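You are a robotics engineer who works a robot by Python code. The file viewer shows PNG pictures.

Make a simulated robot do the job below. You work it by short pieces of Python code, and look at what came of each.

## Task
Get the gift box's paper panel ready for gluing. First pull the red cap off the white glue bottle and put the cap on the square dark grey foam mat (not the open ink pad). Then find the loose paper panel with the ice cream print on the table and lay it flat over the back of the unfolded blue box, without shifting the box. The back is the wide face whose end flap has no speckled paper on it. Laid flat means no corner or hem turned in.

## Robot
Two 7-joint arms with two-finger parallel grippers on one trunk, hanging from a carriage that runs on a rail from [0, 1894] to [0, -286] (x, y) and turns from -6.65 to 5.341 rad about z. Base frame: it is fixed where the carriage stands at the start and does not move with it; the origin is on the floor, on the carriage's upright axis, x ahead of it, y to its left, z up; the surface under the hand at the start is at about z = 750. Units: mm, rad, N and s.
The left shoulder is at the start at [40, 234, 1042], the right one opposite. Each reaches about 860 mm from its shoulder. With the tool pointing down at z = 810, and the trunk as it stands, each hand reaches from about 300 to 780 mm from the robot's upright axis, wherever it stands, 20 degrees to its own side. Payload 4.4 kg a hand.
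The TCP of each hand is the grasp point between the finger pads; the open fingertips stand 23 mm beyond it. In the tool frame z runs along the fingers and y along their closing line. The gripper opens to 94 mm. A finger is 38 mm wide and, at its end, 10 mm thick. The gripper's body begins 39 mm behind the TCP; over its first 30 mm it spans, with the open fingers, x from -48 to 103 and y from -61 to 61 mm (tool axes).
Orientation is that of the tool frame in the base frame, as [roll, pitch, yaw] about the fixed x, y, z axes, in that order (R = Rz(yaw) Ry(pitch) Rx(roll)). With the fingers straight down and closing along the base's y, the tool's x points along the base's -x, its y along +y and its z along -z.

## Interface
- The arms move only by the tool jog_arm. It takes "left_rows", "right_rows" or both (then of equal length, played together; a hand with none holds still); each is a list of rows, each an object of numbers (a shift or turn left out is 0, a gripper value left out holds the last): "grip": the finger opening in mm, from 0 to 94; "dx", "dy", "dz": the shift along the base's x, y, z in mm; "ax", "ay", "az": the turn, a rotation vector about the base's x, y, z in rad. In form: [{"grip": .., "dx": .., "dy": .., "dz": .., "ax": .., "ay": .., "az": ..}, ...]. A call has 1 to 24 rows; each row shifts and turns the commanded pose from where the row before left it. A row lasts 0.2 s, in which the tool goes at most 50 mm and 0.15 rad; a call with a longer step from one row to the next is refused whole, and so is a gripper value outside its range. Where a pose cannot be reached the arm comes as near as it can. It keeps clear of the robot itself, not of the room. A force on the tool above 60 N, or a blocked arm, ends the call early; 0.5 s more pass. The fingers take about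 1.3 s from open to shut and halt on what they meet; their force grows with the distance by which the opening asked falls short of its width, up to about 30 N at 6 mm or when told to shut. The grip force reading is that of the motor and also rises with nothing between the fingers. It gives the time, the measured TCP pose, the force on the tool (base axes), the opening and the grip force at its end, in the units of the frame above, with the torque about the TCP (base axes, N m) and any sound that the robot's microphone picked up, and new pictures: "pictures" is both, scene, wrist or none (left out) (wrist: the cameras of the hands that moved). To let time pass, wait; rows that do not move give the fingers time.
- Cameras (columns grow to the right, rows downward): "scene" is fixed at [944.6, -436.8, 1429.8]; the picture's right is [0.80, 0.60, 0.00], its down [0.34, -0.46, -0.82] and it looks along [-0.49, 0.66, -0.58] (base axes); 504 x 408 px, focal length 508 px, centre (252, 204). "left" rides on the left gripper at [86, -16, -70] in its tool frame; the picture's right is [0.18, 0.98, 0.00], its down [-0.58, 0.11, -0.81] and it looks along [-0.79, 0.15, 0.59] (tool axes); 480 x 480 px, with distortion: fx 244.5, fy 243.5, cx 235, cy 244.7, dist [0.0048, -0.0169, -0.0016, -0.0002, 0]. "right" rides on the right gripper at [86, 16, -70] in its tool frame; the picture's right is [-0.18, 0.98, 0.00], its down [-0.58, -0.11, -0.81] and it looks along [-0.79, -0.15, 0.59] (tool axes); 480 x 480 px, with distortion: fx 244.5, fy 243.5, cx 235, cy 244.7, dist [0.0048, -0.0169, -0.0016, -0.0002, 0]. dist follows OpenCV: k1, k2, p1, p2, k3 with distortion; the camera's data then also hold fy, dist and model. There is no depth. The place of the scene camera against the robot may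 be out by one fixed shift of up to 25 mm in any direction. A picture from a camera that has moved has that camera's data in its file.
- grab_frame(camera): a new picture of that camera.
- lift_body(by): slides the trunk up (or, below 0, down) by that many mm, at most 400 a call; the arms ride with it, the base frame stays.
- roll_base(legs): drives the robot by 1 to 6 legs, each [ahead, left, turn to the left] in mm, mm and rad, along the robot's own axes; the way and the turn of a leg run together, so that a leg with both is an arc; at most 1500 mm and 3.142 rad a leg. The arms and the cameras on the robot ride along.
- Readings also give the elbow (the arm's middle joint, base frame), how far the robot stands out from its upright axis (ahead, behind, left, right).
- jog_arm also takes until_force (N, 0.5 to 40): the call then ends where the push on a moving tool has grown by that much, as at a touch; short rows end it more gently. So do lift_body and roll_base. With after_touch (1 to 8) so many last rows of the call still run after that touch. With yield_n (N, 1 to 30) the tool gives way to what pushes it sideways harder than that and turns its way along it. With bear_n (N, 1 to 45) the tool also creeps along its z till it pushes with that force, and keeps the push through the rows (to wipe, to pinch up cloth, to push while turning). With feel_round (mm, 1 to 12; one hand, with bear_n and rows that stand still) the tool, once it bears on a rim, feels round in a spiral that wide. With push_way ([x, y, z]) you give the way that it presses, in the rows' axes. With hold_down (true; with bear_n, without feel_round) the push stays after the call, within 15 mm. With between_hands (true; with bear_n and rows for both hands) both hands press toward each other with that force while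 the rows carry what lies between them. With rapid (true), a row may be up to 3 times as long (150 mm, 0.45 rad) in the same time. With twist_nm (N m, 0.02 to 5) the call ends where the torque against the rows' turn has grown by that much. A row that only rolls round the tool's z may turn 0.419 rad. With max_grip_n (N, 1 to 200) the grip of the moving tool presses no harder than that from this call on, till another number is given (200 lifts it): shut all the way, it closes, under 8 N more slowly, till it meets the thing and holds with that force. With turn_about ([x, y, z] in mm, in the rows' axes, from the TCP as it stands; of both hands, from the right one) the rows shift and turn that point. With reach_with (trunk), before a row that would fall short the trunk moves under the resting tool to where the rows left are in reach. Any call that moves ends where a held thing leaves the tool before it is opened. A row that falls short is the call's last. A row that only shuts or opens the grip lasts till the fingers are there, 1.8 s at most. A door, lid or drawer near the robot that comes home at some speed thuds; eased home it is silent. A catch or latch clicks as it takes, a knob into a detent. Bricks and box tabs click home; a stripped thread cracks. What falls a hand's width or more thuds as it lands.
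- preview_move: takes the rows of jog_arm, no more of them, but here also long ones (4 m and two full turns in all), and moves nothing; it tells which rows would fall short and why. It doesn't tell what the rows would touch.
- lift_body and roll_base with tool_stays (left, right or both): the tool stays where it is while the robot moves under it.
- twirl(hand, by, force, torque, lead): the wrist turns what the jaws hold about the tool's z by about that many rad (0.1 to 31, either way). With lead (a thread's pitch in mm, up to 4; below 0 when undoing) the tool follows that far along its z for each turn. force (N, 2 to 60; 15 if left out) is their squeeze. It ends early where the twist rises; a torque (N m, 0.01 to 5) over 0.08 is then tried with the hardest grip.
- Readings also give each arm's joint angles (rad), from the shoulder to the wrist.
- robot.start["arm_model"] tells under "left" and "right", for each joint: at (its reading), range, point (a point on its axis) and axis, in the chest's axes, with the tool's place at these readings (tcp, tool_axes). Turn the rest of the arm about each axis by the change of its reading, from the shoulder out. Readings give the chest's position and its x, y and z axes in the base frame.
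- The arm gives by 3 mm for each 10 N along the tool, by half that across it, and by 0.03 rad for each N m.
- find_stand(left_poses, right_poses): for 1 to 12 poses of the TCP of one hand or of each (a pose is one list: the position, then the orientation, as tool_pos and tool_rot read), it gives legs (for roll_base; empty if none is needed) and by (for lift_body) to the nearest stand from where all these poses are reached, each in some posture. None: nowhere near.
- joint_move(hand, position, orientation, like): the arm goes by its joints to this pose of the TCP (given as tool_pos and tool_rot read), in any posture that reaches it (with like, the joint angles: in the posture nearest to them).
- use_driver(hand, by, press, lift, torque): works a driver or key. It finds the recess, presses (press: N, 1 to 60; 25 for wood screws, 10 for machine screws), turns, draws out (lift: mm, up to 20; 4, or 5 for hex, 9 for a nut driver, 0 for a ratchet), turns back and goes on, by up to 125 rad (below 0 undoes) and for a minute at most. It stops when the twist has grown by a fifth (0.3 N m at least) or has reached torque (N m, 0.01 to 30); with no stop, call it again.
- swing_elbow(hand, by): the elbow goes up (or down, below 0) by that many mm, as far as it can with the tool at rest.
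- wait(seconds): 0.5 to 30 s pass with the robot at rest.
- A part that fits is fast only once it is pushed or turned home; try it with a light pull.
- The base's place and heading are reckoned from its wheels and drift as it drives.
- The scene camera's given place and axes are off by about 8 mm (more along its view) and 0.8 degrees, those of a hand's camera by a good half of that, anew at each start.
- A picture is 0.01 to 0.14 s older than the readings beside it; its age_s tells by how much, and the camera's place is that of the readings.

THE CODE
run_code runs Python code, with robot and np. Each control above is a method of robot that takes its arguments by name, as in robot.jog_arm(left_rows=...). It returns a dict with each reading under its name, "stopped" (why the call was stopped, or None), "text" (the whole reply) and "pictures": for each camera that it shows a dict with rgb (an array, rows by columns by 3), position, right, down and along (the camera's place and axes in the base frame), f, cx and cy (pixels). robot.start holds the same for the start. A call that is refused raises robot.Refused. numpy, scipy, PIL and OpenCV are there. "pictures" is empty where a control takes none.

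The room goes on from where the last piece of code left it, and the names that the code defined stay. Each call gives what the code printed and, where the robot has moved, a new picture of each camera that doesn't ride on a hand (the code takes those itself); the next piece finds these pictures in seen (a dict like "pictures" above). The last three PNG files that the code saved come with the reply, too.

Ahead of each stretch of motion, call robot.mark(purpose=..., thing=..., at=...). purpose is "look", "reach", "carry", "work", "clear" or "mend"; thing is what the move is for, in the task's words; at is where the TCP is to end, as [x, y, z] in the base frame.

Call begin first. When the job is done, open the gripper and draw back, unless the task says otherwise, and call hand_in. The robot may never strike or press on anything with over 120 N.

Request:
begin()

```text
The code runs in /workdir/runs/start0.
time_s: 0.0
left_tool_pos: [369.5, 493.0, 1091.0]
left_tool_rot: [-3.141, -0.001, -3.141]
left_ft_force: [0.2, -0.4, -1.0]
left_wrist_torque: [0.02, -0.02, -0.01]
left_gripper_width: 94.1
left_grip_force: 0.1
left_joint angles: [0.075, 1.965, 0.208, 1.866, 2.033, -1.712, 0.354]
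left_elbow: [57.5, 580.1, 1192.9]
right_tool_pos: [519.8, 16.5, 1112.1]
right_tool_rot: [-3.141, -0.001, 3.141]
right_ft_force: [0.0, 0.9, -0.8]
right_wrist_torque: [-0.02, 0.01, -0.06]
right_gripper_width: 94.0
right_grip_force: 0.0
right_joint angles: [1.847, 0.152, -1.293, 1.332, -1.367, 1.937, -1.885]
right_elbow: [396.0, -263.1, 1150.4]
trunk travel left (down, up): [-339.0, 431.0]
robot x, y, heading: [-1.1, -3.7, 0.001]
stands out: [569.0, 94.0, 656.0, 337.0]
chest position: [0.8, -1.2, 1042.6]
chest axes: [[1.0, 0.0, 0.0], [0.0, 1.0, 0.0], [0.0, 0.0, 1.0]]
at 0 s; pictures: scene
```

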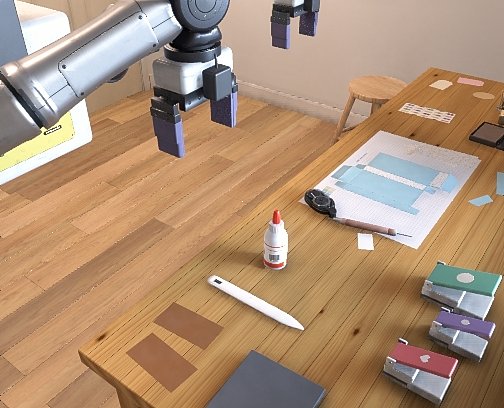

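```python
from PIL import Image
import cv2, json
print(robot.start.keys())
print(robot.start['arm_model'])
P={}
for c in ['scene','left','right']:
    r=robot.grab_frame(camera=c)
    p=r['pictures'][c]
    P[c]=p
    print(c,{k:v for k,v in p.items() if k!='rgb'})
    im=Image.fromarray(p['rgb'])
    im.resize((im.width*2,im.height*2),Image.LANCZOS).save(f'{c}0.png')
print(r['text'])
```

```text
dict_keys(['stopped', 'text', 'time_s', 'left_tool_pos', 'left_tool_rot', 'left_ft_force', 'left_wrist_torque', 'left_gripper_width', 'left_grip_force', 'left_joint angles', 'left_elbow', 'right_tool_pos', 'right_tool_rot', 'right_ft_force', 'right_wrist_torque', 'right_gripper_width', 'right_grip_force', 'right_joint angles', 'right_elbow', 'trunk travel left (down, up)', 'robot x, y, heading', 'stands out', 'chest position', 'chest axes', 'pictures', 'arm_model'])
{'left': {'at': [0.0754, 1.96437, 0.20735, 1.86488, 2.03401, -1.71217, 0.35448], 'range': [[-1.15192, 2.96706], [-0.40143, 2.56563], [-2.56563, 2.56563], [0.03491, 2.51327], [-2.86234, 2.86234], [-2.00713, 2.00713], [-3.00197, 3.00197]], 'point': [[40.0, 161.4, 0.0], [40.0, 234.3, 0.0], [36.8, 338.1, 43.0], [59.3, 577.7, 151.5], [163.8, 568.9, 180.0], [369.4, 492.9, 211.2], [369.4, 492.9, 156.2]], 'axis': [[0.0, -1.0, 0.0], [0.9972, 0.0, 0.0753], [0.0289, -0.9235, -0.3825], [0.2733, 0.3753, -0.8857], [-0.9286, 0.3433, -0.141], [-0.3468, -0.9379, 0.0], [-0.0002, 0.0001, 1.0]], 'slides': [False, False, False, False, False, False, False], 'tcp': [369.4, 492.9, 49.2], 'tool_axes': [[-1.0, -0.0003, -0.0002], [-0.0003, 1.0, -0.0001], [0.0002, -0.0001, -1.0]]}, 'right': {'at': [1.84708, 0.15202, -1.29381, 1.33204, -1.36572, 1.93662, -1.88478], 'range': [[-1.15192, 2.96706], [-0.40143, 2.56563], [-2.56563, 2.56563], [0.03491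, 2.51327], [-2.86234, 2.86234], [-2.00713, 2.00713], [-3.00197, 3.00197]], 'point': [[40.0, -161.4, 0.0], [40.0, -234.4, 0.0], [146.8, -251.4, 30.3], [398.2, -261.3, 110.4], [456.7, -180.5, 153.7], [520.6, 16.1, 232.9], [520.6, 16.1, 177.9]], 'axis': [[0.0, -1.0, 0.0], [0.2727, 0.0, -0.9621], [0.951, -0.1514, 0.2696], [-0.3021, -0.2703, 0.9142], [0.2887, 0.888, 0.3579], [-0.951, 0.3093, -0.0002], [0.0002, 0.0001, -1.0]], 'slides': [False, False, False, False, False, False, False], 'tcp': [520.6, 16.1, 70.9], 'tool_axes': [[-1.0, 0.0004, -0.0002], [0.0004, 1.0, 0.0001], [0.0002, 0.0001, -1.0]]}}
scene {'position': array([ 944.6, -436.8, 1429.8]), 'right': array([0.8031, 0.5958, 0.    ]), 'down': array([ 0.3427, -0.4619, -0.818 ]), 'along': array([-0.4874,  0.657 , -0.5752]), 'f': 508.5, 'cx': 252.0, 'cy': 204.0, 'age_s': 0.049}
left {'position': array([ 283.1,  477.4, 1161.5]), 'right': array([-1.852e-01,  9.828e-01,  8.000e-04]), 'down': array([0.5804, 0.1087, 0.807 ]), 'along': array([ 0.793 ,  0.1499, -0.5906]), 'f': 244.5, 'cx': 235.0, 'cy': 244.7, 'fy': 243.5, 'dist': array([ 0.0048, -0.0169, -0.0016, -0.0002,  0.    ]), 'model': 'radial', 'age_s': 0.031}
right {'position': array([ 434.4,   32.3, 1181.6]), 'right': array([ 1.844e-01,  9.828e-01, -8.000e-04]), 'down': array([ 0.5817, -0.1085,  0.8061]), 'along': array([ 0.7922, -0.1491, -0.5918]), 'f': 244.5, 'cx': 235.0, 'cy': 244.7, 'fy': 243.5, 'dist': array([ 0.0048, -0.0169, -0.0016, -0.0002,  0.    ]), 'model': 'radial', 'age_s': 0.027}
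taken
at 0 s; pictures: scene0.png, left0.png, right0.png
```

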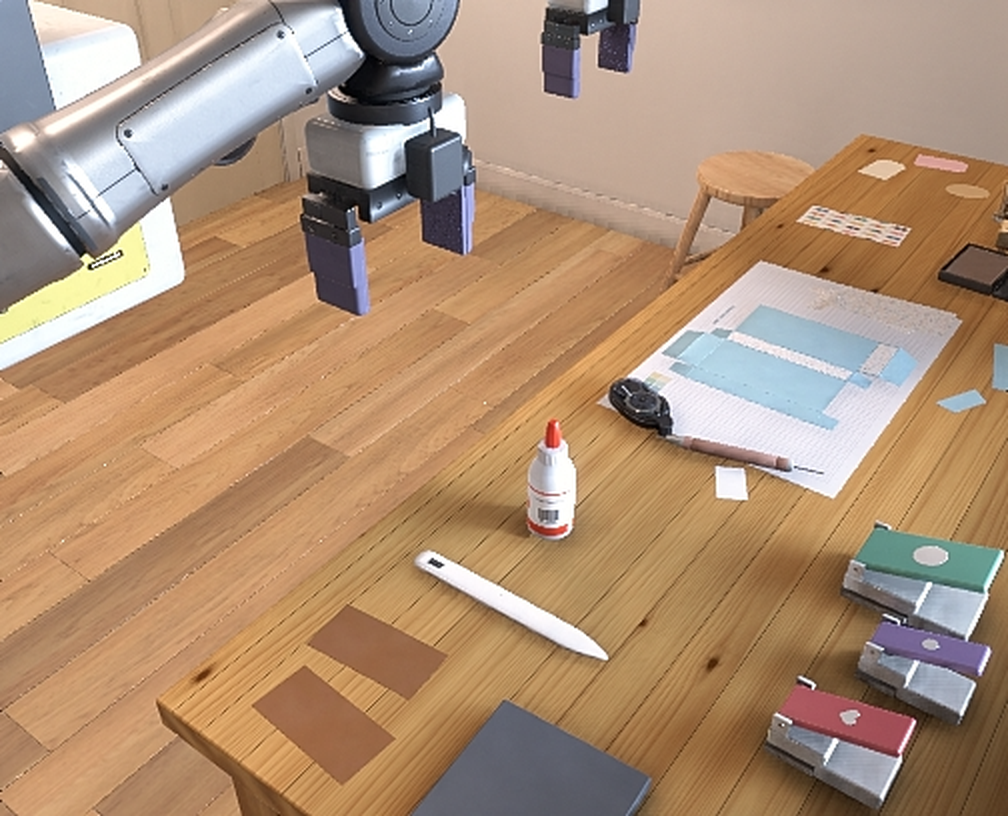

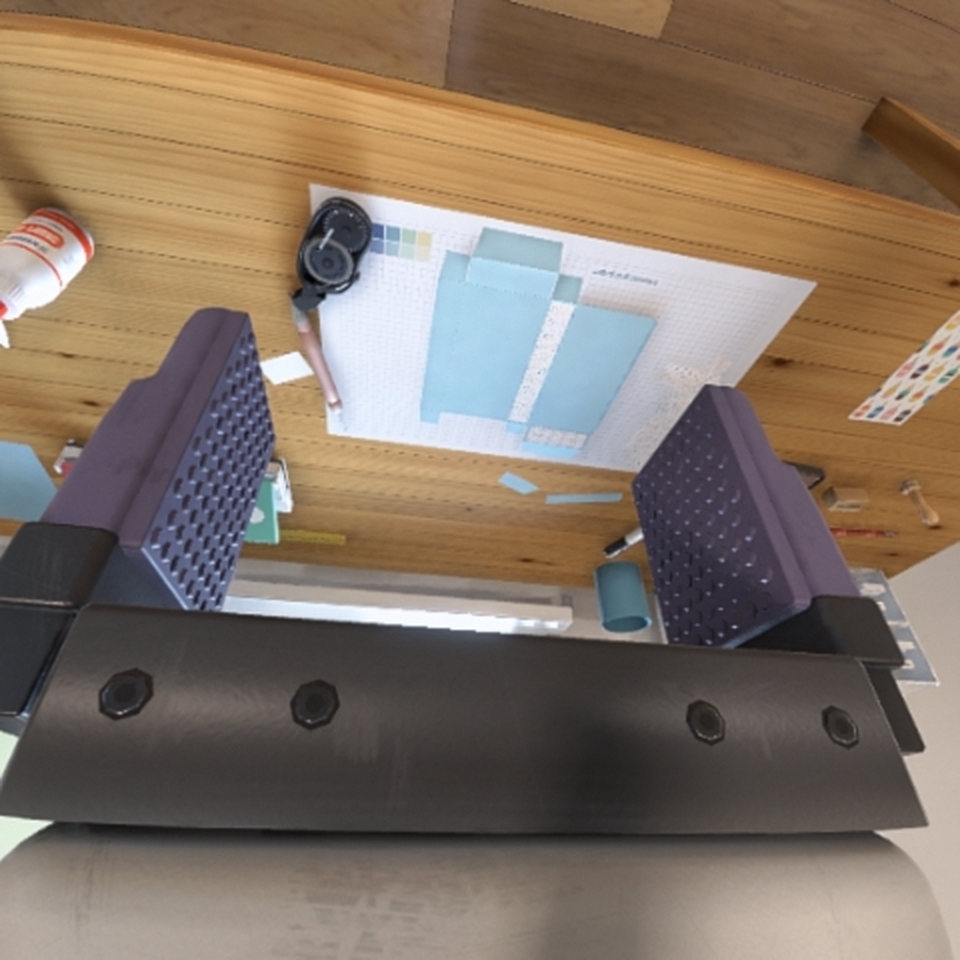

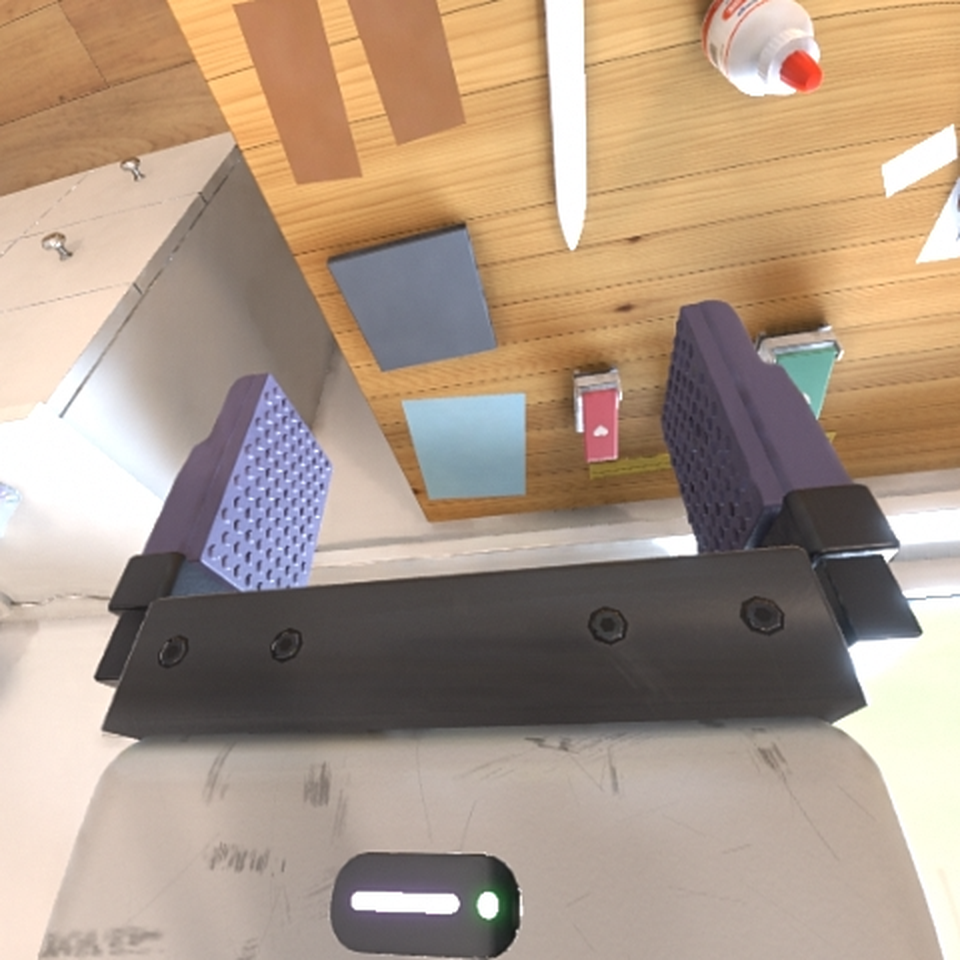

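```python
from PIL import ImageDraw
from scipy.spatial.transform import Rotation as Rot
def camK(p):
    return np.array([[p['f'],0,p['cx']],[0,p.get('fy',p['f']),p['cy']],[0,0,1.]]), np.array(p.get('dist',np.zeros(5)),float)
def camR(p): return np.stack([p['right'],p['down'],p['along']],1)
def ray(p,u,v):
    K,d=camK(p)
    x=cv2.undistortPoints(np.array([[[u,v]]],float),K,d)[0,0]
    w=camR(p)@np.array([x[0],x[1],1]); return np.array(p['position'],float),w/np.linalg.norm(w)
def onz(p,u,v,z=750):
    o,w=ray(p,u,v); return o+w*(z-o[2])/w[2]
def proj(p,X):
    X=np.asarray(X,float).reshape(-1,3)
    c=(X-p['position'])@camR(p); K,d=camK(p)
    x=c[:,0]/c[:,2];y=c[:,1]/c[:,2];r2=x*x+y*y
    k=1+d[0]*r2+d[1]*r2*r2+d[4]*r2**3
    xd=x*k+2*d[2]*x*y+d[3]*(r2+2*x*x); yd=y*k+d[2]*(r2+2*y*y)+2*d[3]*x*y
    uv=np.stack([K[0,0]*xd+K[0,2],K[1,1]*yd+K[1,2]],1)
    uv[(c[:,2]<=0)|(r2>2.8)]=-1e4
    return uv
def tri(obs):
    A=np.zeros((3,3));b=np.zeros(3);rs=[]
    for p,u,v in obs:
        o,w=ray(p,u,v);M=np.eye(3)-np.outer(w,w);A+=M;b+=M@o;rs.append((o,M))
    X=np.linalg.solve(A,b); return X,[float(np.linalg.norm(M@(X-o))) for o,M in rs]
def ortho(p,x0,x1,y0,y1,z=750,s=1.0,grid=50,name=None):
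    # image: up=+x, left=+y
    xs=np.arange(x1,x0,-1/s); ys=np.arange(y1,y0,-1/s)
    Y,X=np.meshgrid(ys,xs)
    uv=proj(p,np.stack([X.ravel(),Y.ravel(),np.full(X.size,z)],1)).astype(np.float32)
    im=cv2.remap(p['rgb'],uv[:,0].reshape(X.shape),uv[:,1].reshape(X.shape),cv2.INTER_CUBIC)
    im=Image.fromarray(im);d=ImageDraw.Draw(im,'RGBA')
    if grid:
        for x in range(int(np.ceil(x0/grid)*grid),int(x1)+1,grid):
            d.line([(0,(x1-x)*s),(im.width,(x1-x)*s)],fill=(0,0,0,50));d.text((2,(x1-x)*s),str(x),fill=(255,0,0,255))
        for y in range(int(np.ceil(y0/grid)*grid),int(y1)+1,grid):
            d.line([((y1-y)*s,0),((y1-y)*s,im.height)],fill=(0,0,0,50));d.text(((y1-y)*s+2,2),str(y),fill=(0,0,255,255))
    if name: im.save(name)
    return im
def crop(p,u0,v0,u1,v1,s=6,name=None,grid=10):
    im=Image.fromarray(p['rgb']).crop((u0,v0,u1,v1)).resize(((u1-u0)*s,(v1-v0)*s),Image.BICUBIC)
    d=ImageDraw.Draw(im,'RGBA')
    if grid:
        for u in range(-(-u0//grid)*grid,u1,grid):
            X=(u-u0+.5)*s; d.line([(X,0),(X,8)],fill=(255,0,0,255)); d.text((X+2,8),str(u),fill=(255,0,0,255))
        for v in range(-(-v0//grid)*grid,v1,grid):
            Y=(v-v0+.5)*s; d.line([(0,Y),(8,Y)],fill=(255,0,0,255)); d.text((10,Y-4),str(v),fill=(255,0,0,255))
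    if name: im.save(name)
    return im
def avg(c,n=6):
    ps=[robot.grab_frame(camera=c)['pictures'][c] for _ in range(n)]
    p=dict(ps[-1]); p['rgb']=np.clip(np.mean([q['rgb'].astype(float) for q in ps],0)+.5,0,255).astype(np.uint8); return p
P0={c:avg(c) for c in ['scene','left','right']}
ortho(P0['scene'],300,1100,-300,1300,s=0.9,grid=100,name='a.png')
ortho(P0['left'],300,1100,-300,1300,s=0.9,grid=100,name='b.png')
ortho(P0['right'],300,1100,-300,1300,s=0.9,grid=100,name='c.png')
```

```text
at 0 s; pictures: a.png, b.png, c.png
```

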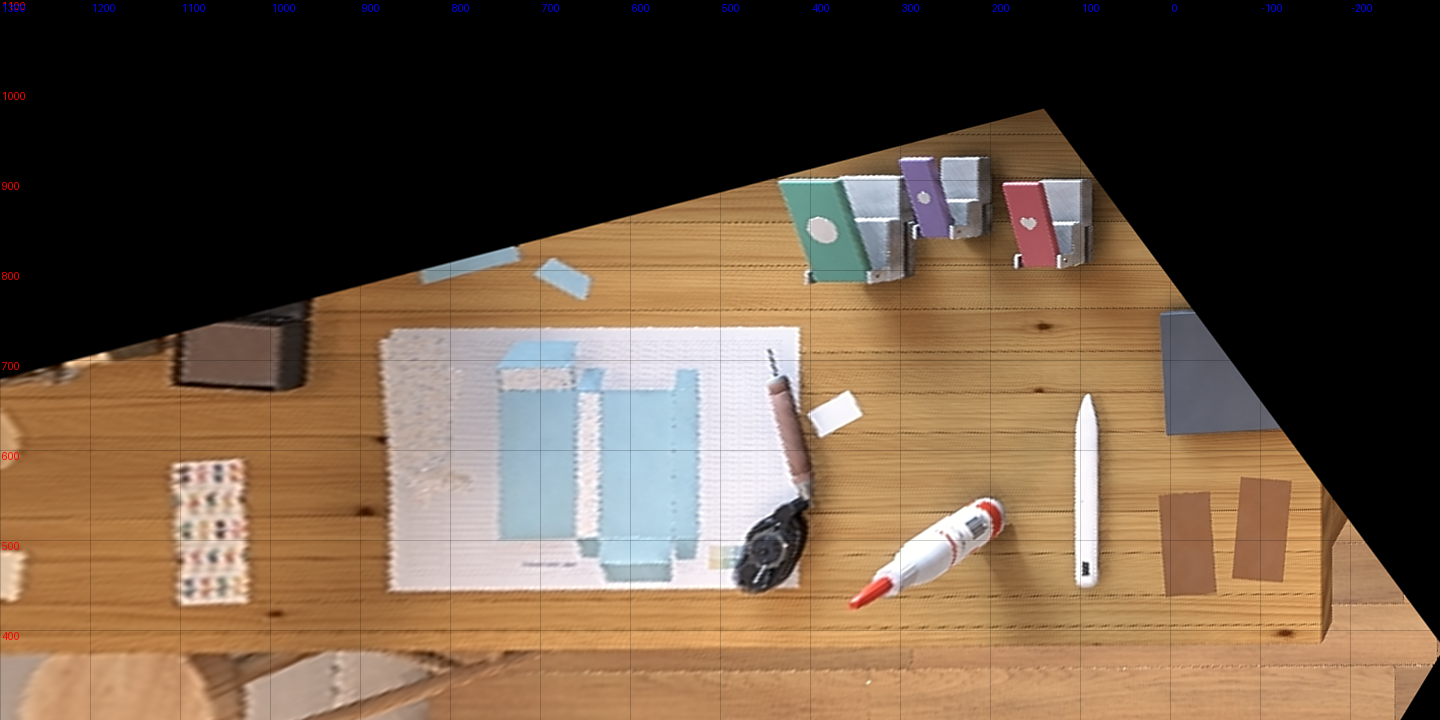

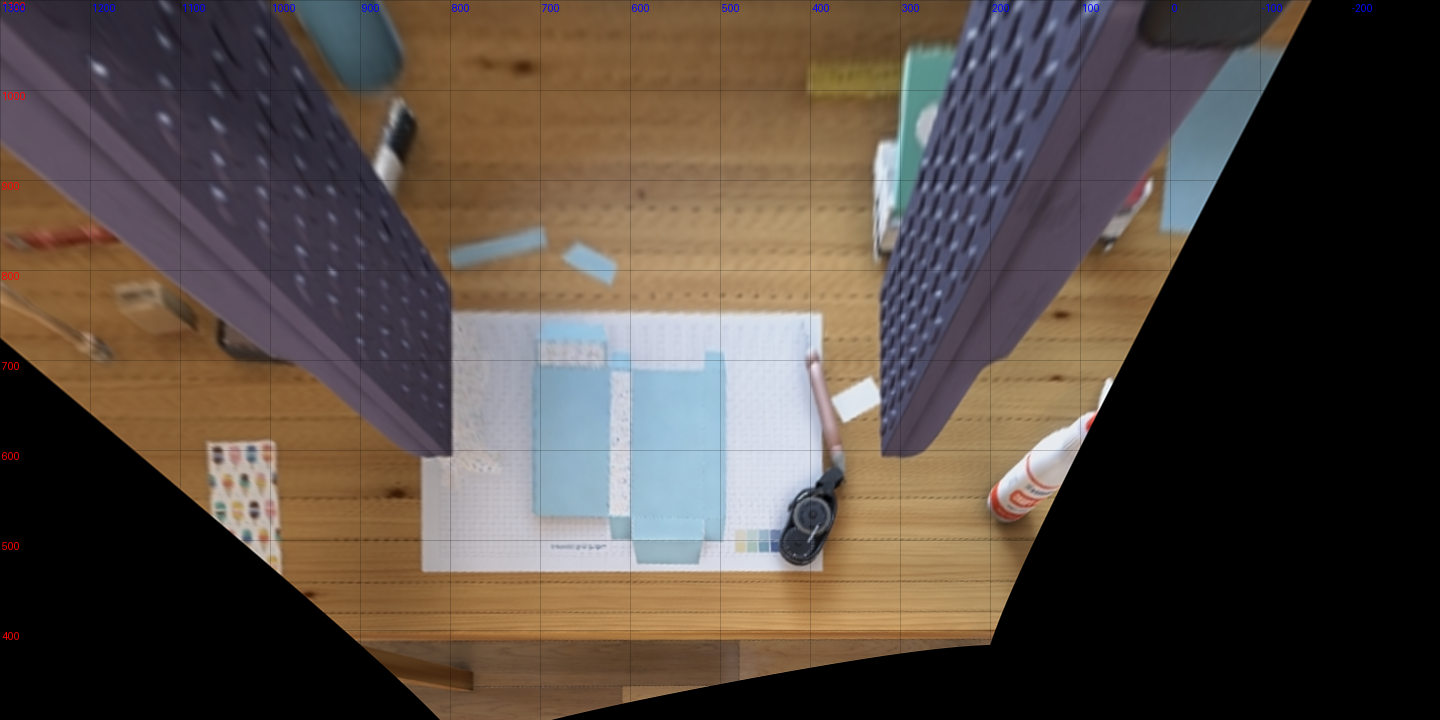

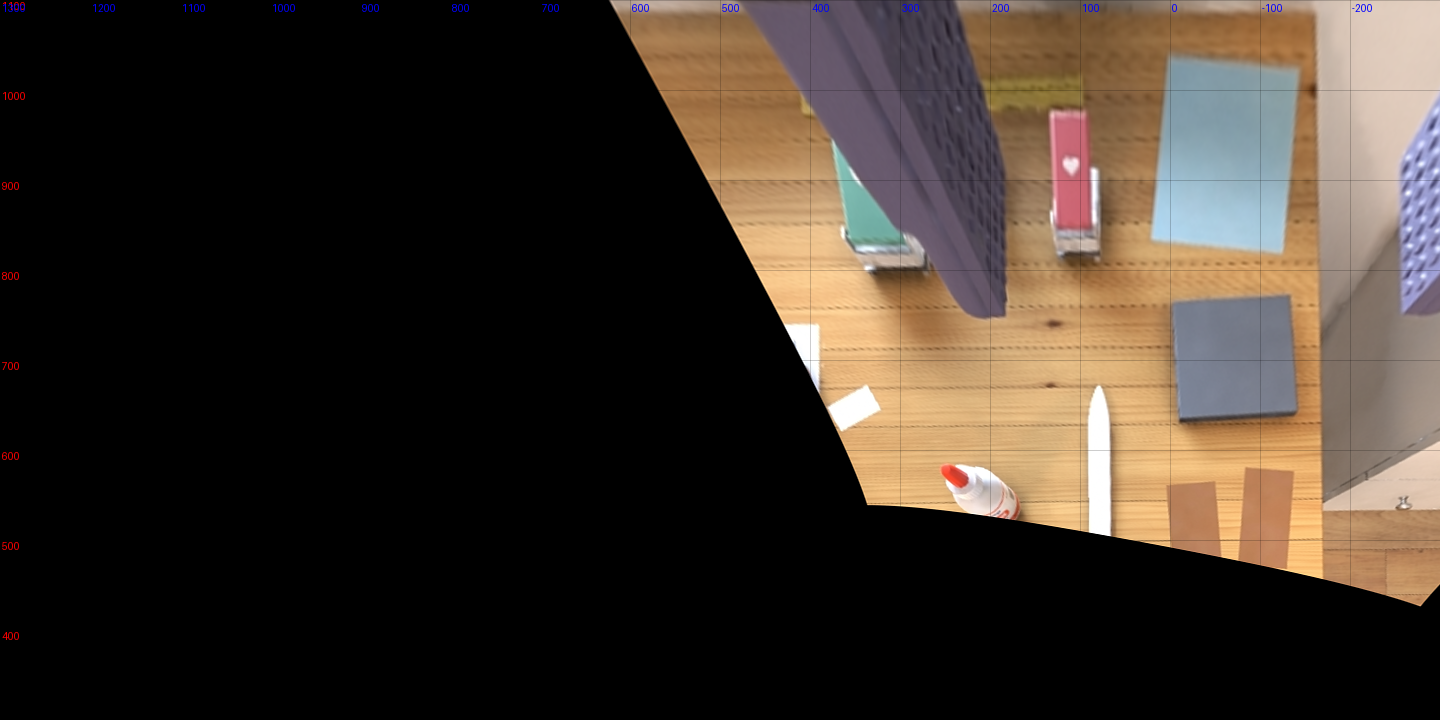

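```python
crop(P0['scene'],245,200,305,280,s=12,name='a.png')
crop(P0['right'],335,0,425,70,s=10,name='b.png')
crop(P0['left'],0,90,70,190,s=10,name='c.png')
```

```text
at 0 s; pictures: a.png, b.png, c.png
```

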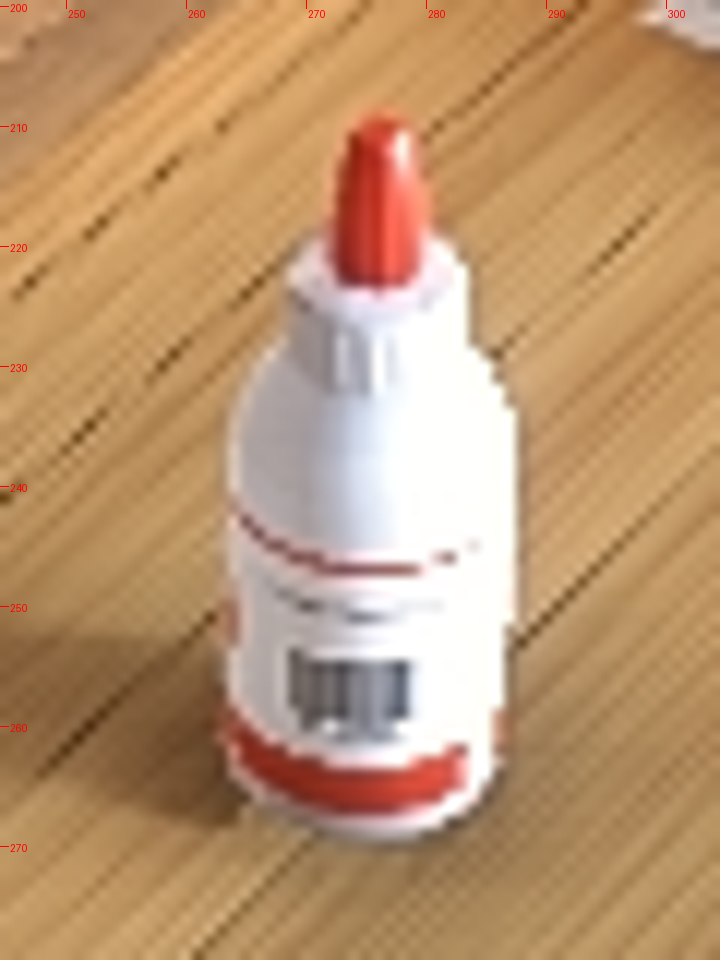

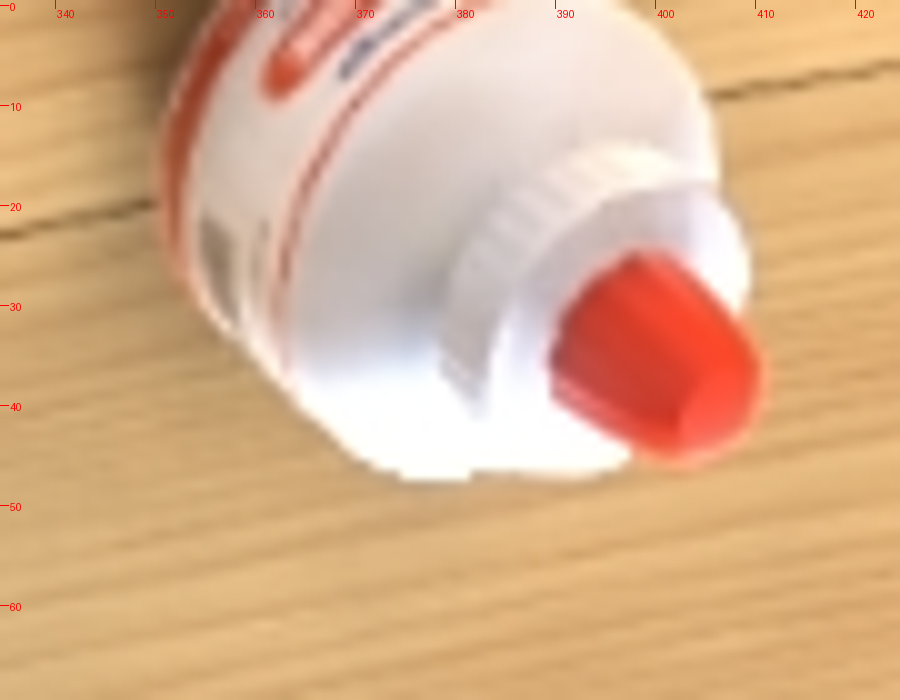

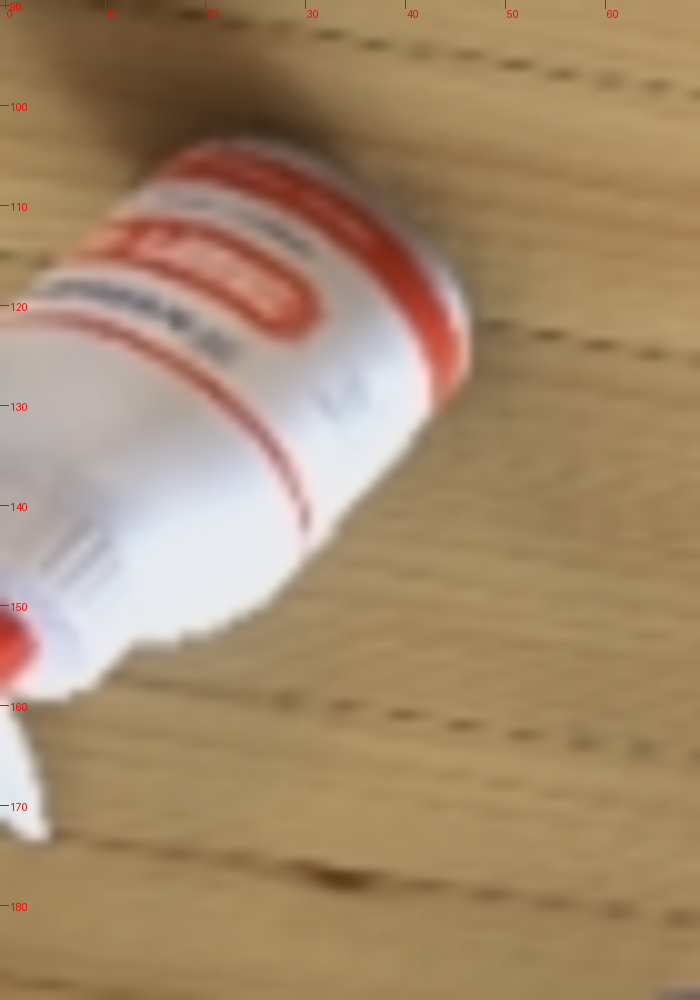

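```python
ortho(P0['left'],440,780,370,860,s=2.6,name='a.png')
ortho(P0['scene'],350,780,370,1200,s=1.7,name='b.png')
crop(P0['scene'],290,80,504,260,s=6,name='c.png',grid=20)
```

```text
at 0 s; pictures: a.png, b.png, c.png
```

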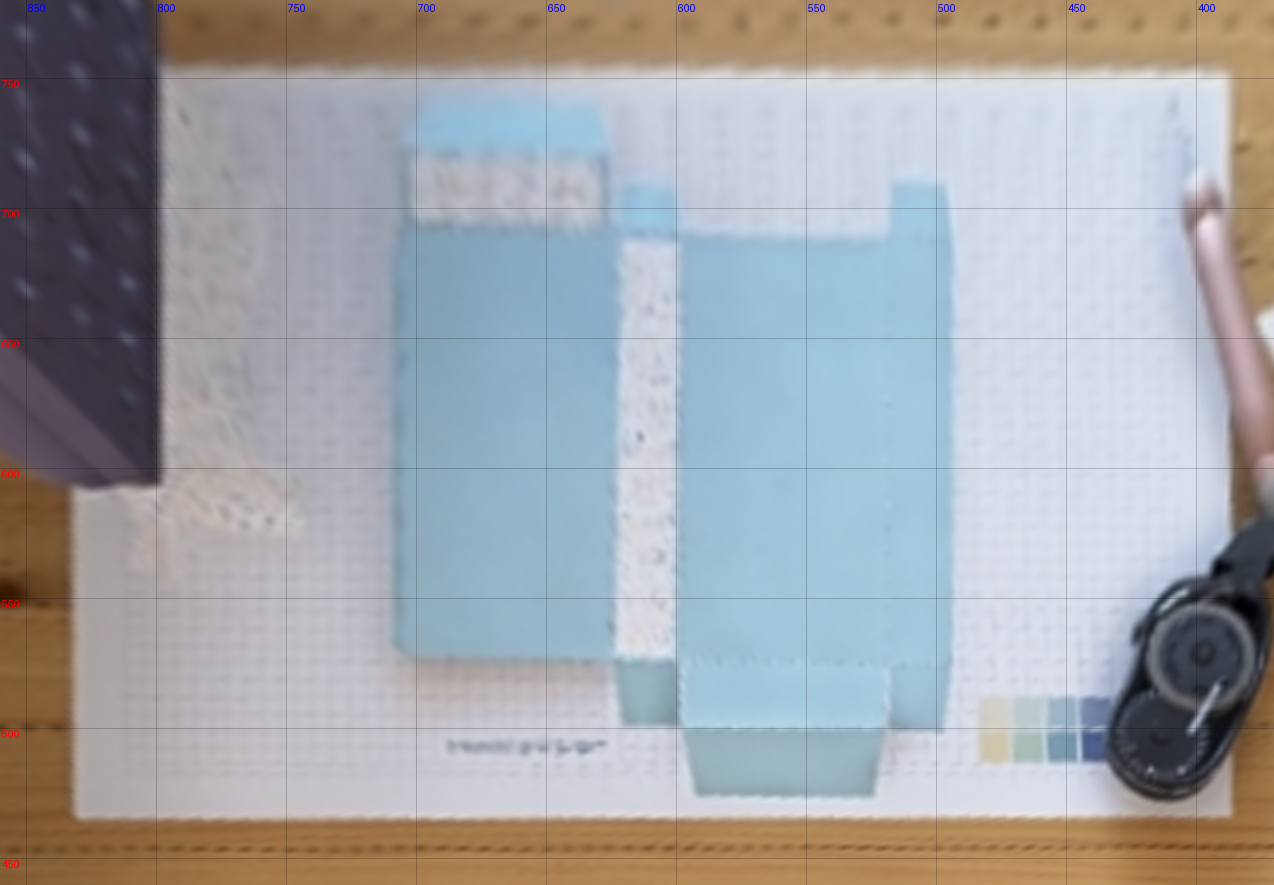

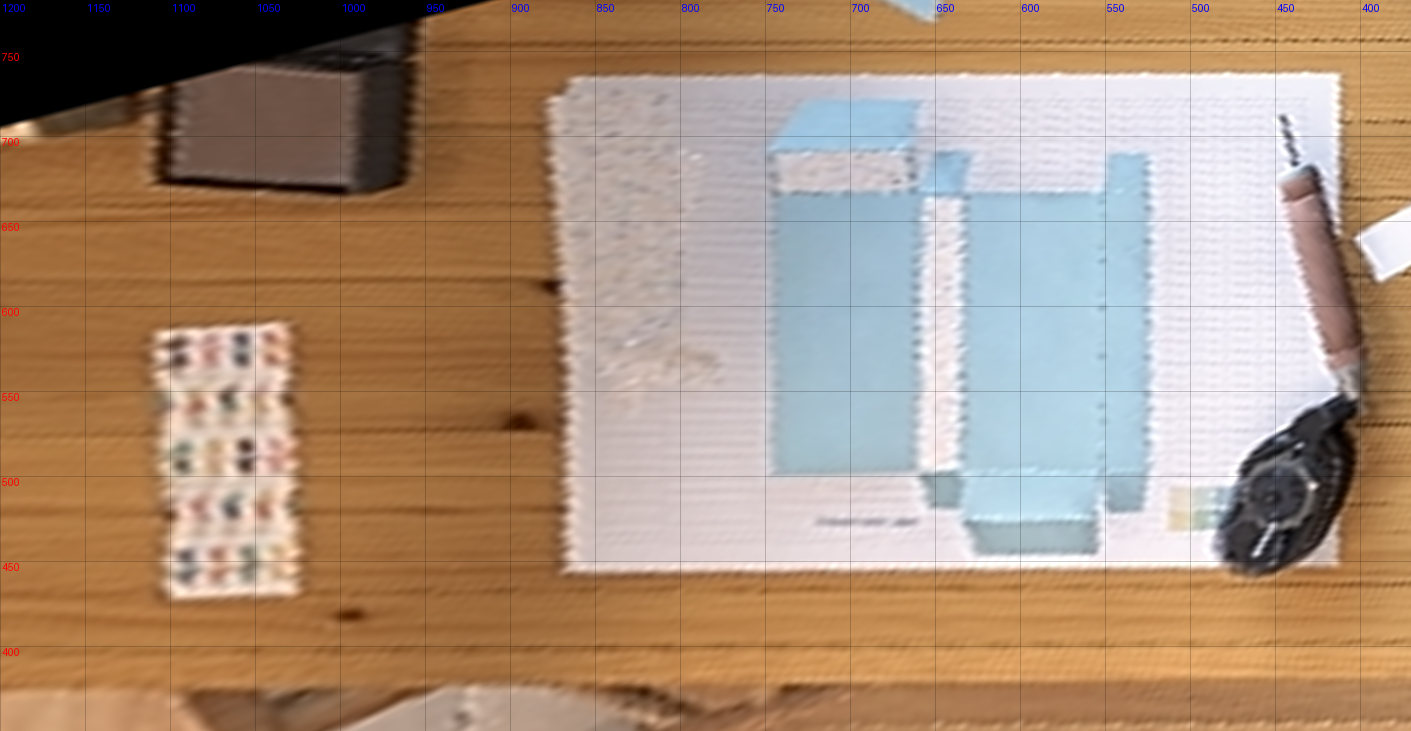

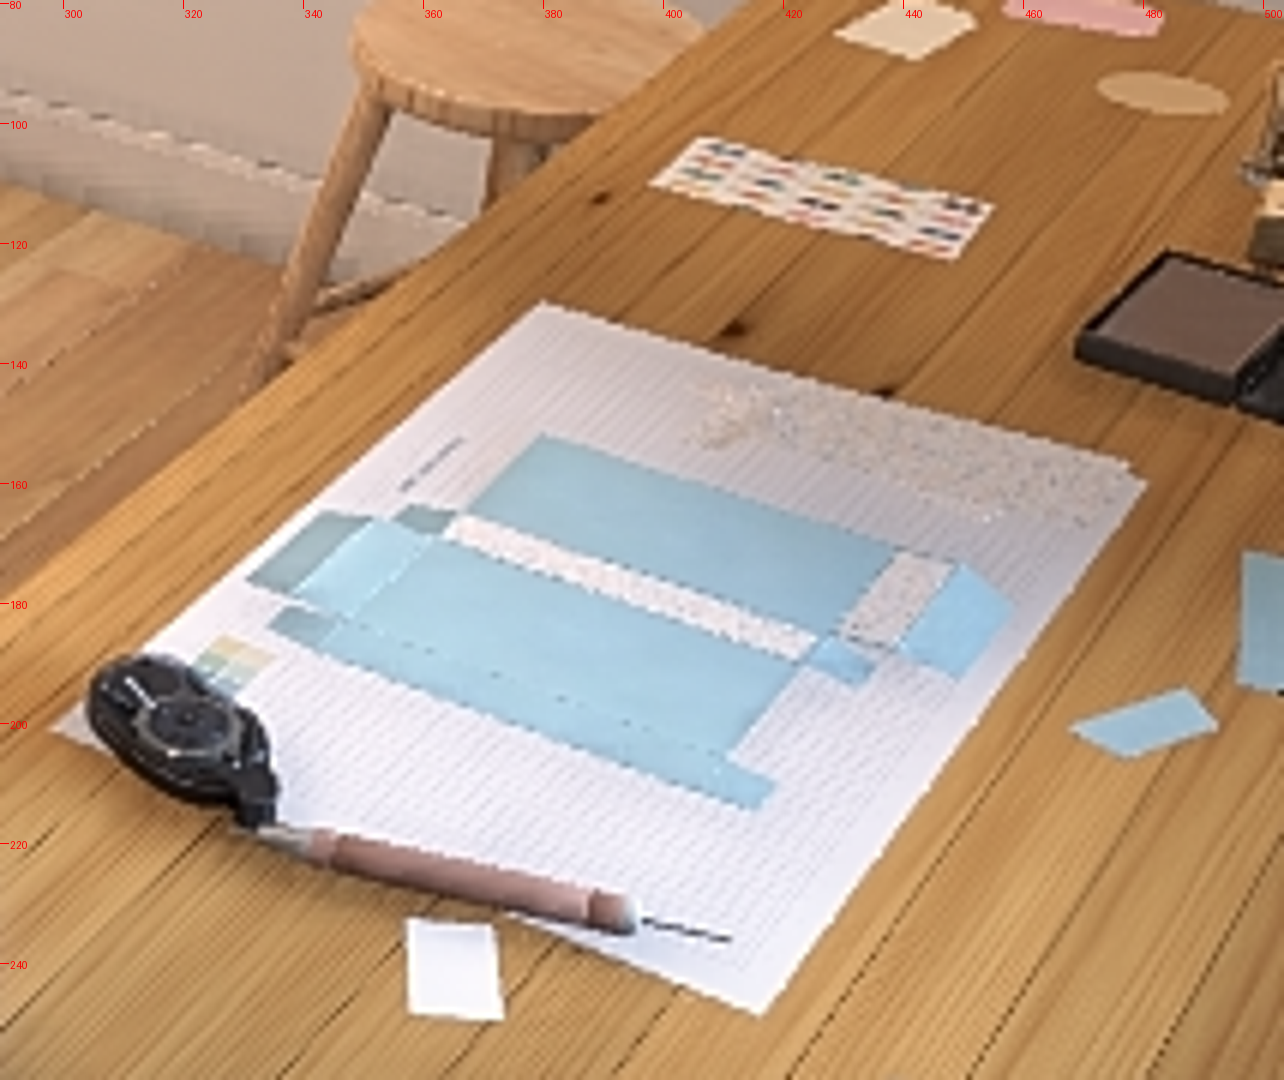

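```python
from scipy.optimize import least_squares
def o2px(p,col,row,x1=1100,y1=1300,s=0.9,z=750):
    return proj(p,[x1-row/s,y1-col/s,z])[0]
crop(P0['scene'],130,0,340,170,s=6,name='a.png',grid=20)
ims=[ortho(P0[c],500,850,0,450,s=1.6) for c in ['scene','left','right']]
W=Image.new('RGB',(720*2,560*2))
for i,im in enumerate(ims): W.paste(im,((i%2)*720,(i//2)*560))
W.save('b.png')
print(tri([(P0['scene'],276.3,210.5),(P0['right'],406.3,40.3)]))
print(tri([(P0['left'],-2.5,153),(P0['right'],396,32)]))
```

```text
(array([534.63022722, 183.53310372, 890.09208562]), [4.437182810875338, 4.437182810875361])
(array([536.86345282, 184.84651432, 855.5628212 ]), [2.7824230389822535, 2.78242303898219])
at 0 s; pictures: a.png, b.png
```

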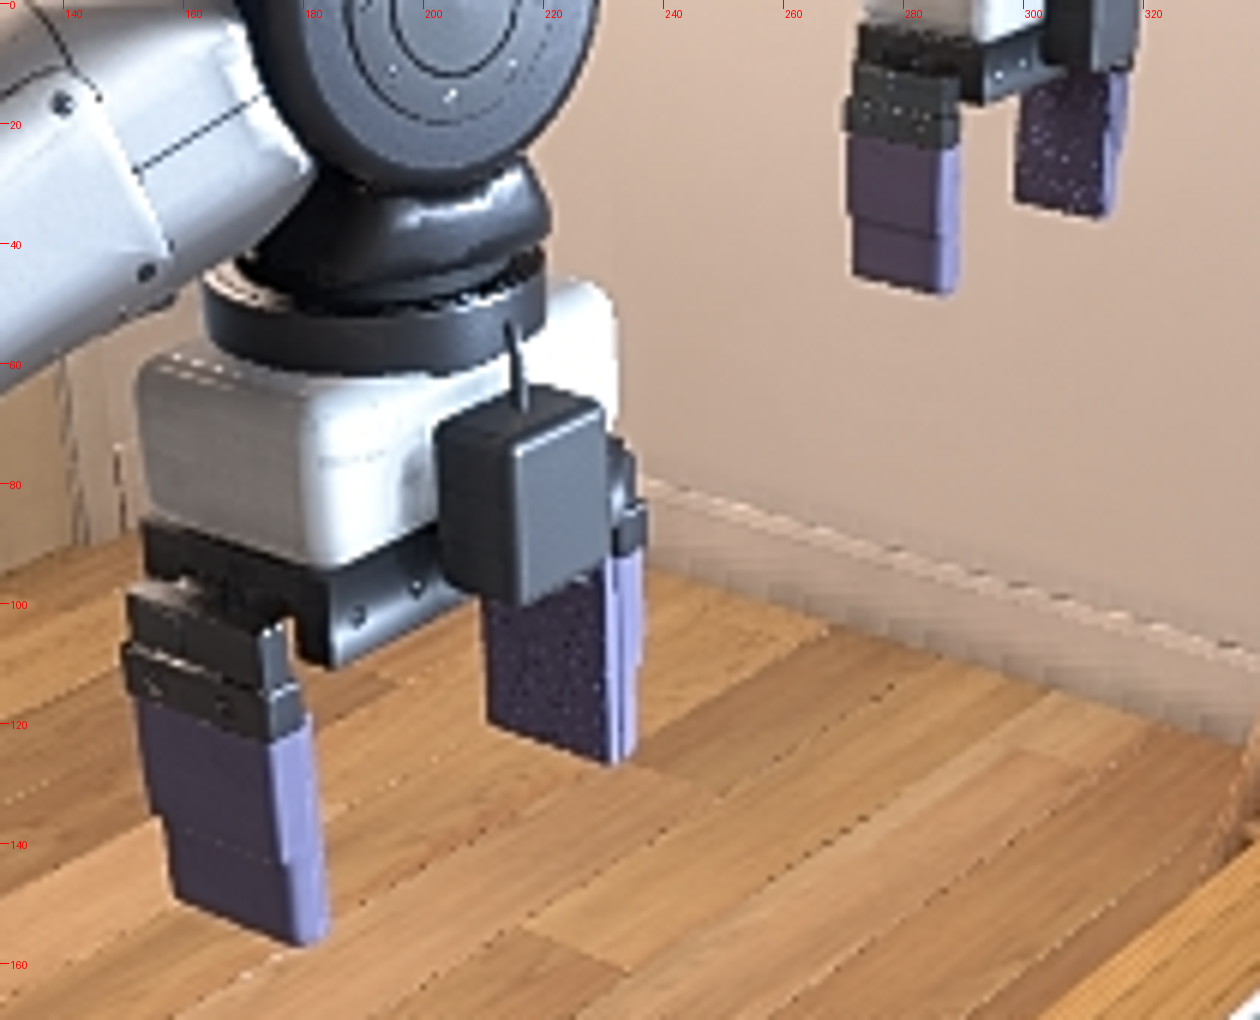

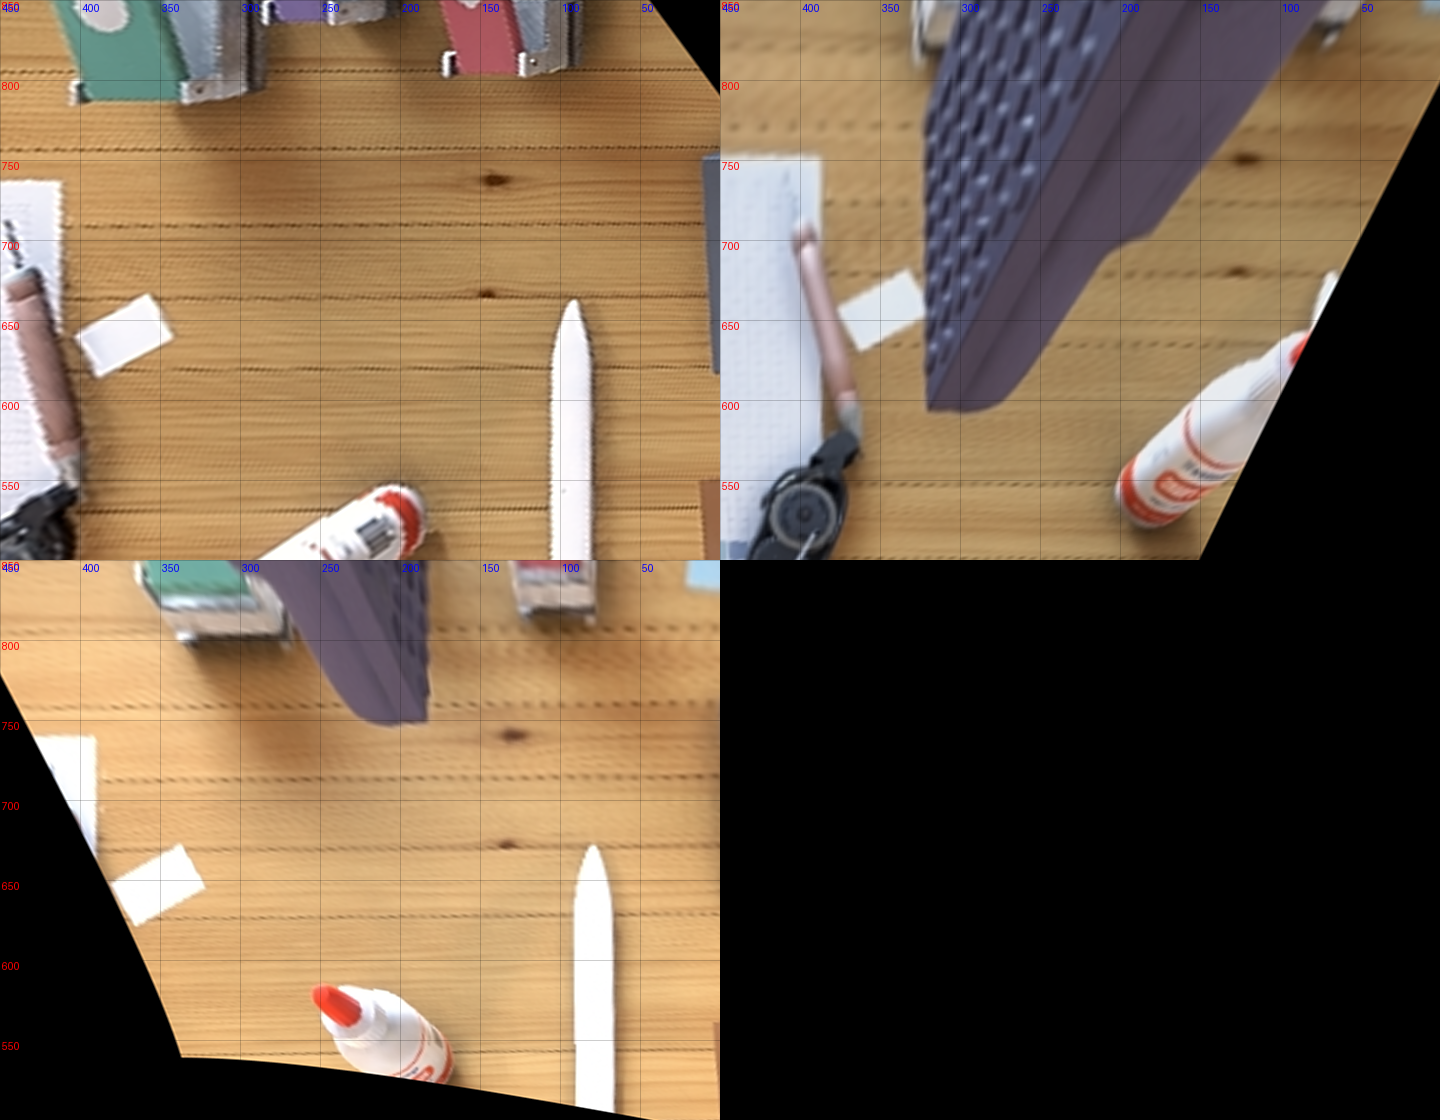

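```python
def Rm(rpy): return Rot.from_euler('xyz',rpy).as_matrix()
S0=robot.start
def T(st,h): return np.array(st[h+'_tool_pos'],float),Rm(st[h+'_tool_rot'])
tips=np.array([[sx*19,sy*47,23] for sy in(-1,1) for sx in(1,-1)],float)
for h,n in (('left','a.png'),('right','b.png')):
    t,R=T(S0,h); uv=proj(P0[h],t+tips@R.T); print(h,uv, 'cam in tool',R.T@(P0[h]['position']-t), (R.T@camR(P0[h])).round(4))
    im=crop(P0[h],70,130,430,320,s=4,grid=20); d=ImageDraw.Draw(im)
    for u,v in uv: d.ellipse([((u-70+.5)*4-3,(v-130+.5)*4-3),((u-70+.5)*4+3,(v-130+.5)*4+3)],outline=(0,255,0))
    im.save(n)
    tp=np.array([[sx*19,sy*y,23] for sy,y in((-1,57),(-1,47),(1,47),(1,57)) for sx in(1,-1)],float)
    print('scene',proj(P0['scene'],t+tp@R.T).round(1).tolist())
```

```text
left [[132.66691544 151.42939845]
 [142.90660843 212.49723888]
 [336.48857294 183.54510663]
 [304.21597546 232.26746141]] cam in tool [ 86.47968701 -15.59052011 -70.40432812] [[ 0.1846 -0.5797 -0.7937]
 [ 0.9829  0.1079  0.1498]
 [-0.0012 -0.8076  0.5897]]
scene [[272.4, 56.4], [287.5, 60.1], [275.0, 55.2], [290.1, 58.8], [298.8, 43.9], [313.4, 47.1], [301.1, 42.7], [315.7, 46.0]]
right [[131.28945995 183.75070787]
 [164.2757897  232.97901652]
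 [337.3940154  151.2485742 ]
 [327.01806245 212.99312316]] cam in tool [ 85.47880621  15.70824306 -69.42387765] [[-0.1838 -0.581  -0.7929]
 [ 0.9829 -0.1086 -0.1483]
 [ 0.     -0.8066  0.5911]]
scene [[161.0, 161.3], [182.2, 170.2], [166.4, 158.2], [187.4, 167.0], [212.0, 132.3], [232.4, 139.7], [216.4, 129.8], [236.7, 137.0]]
at 0 s; pictures: a.png, b.png
```

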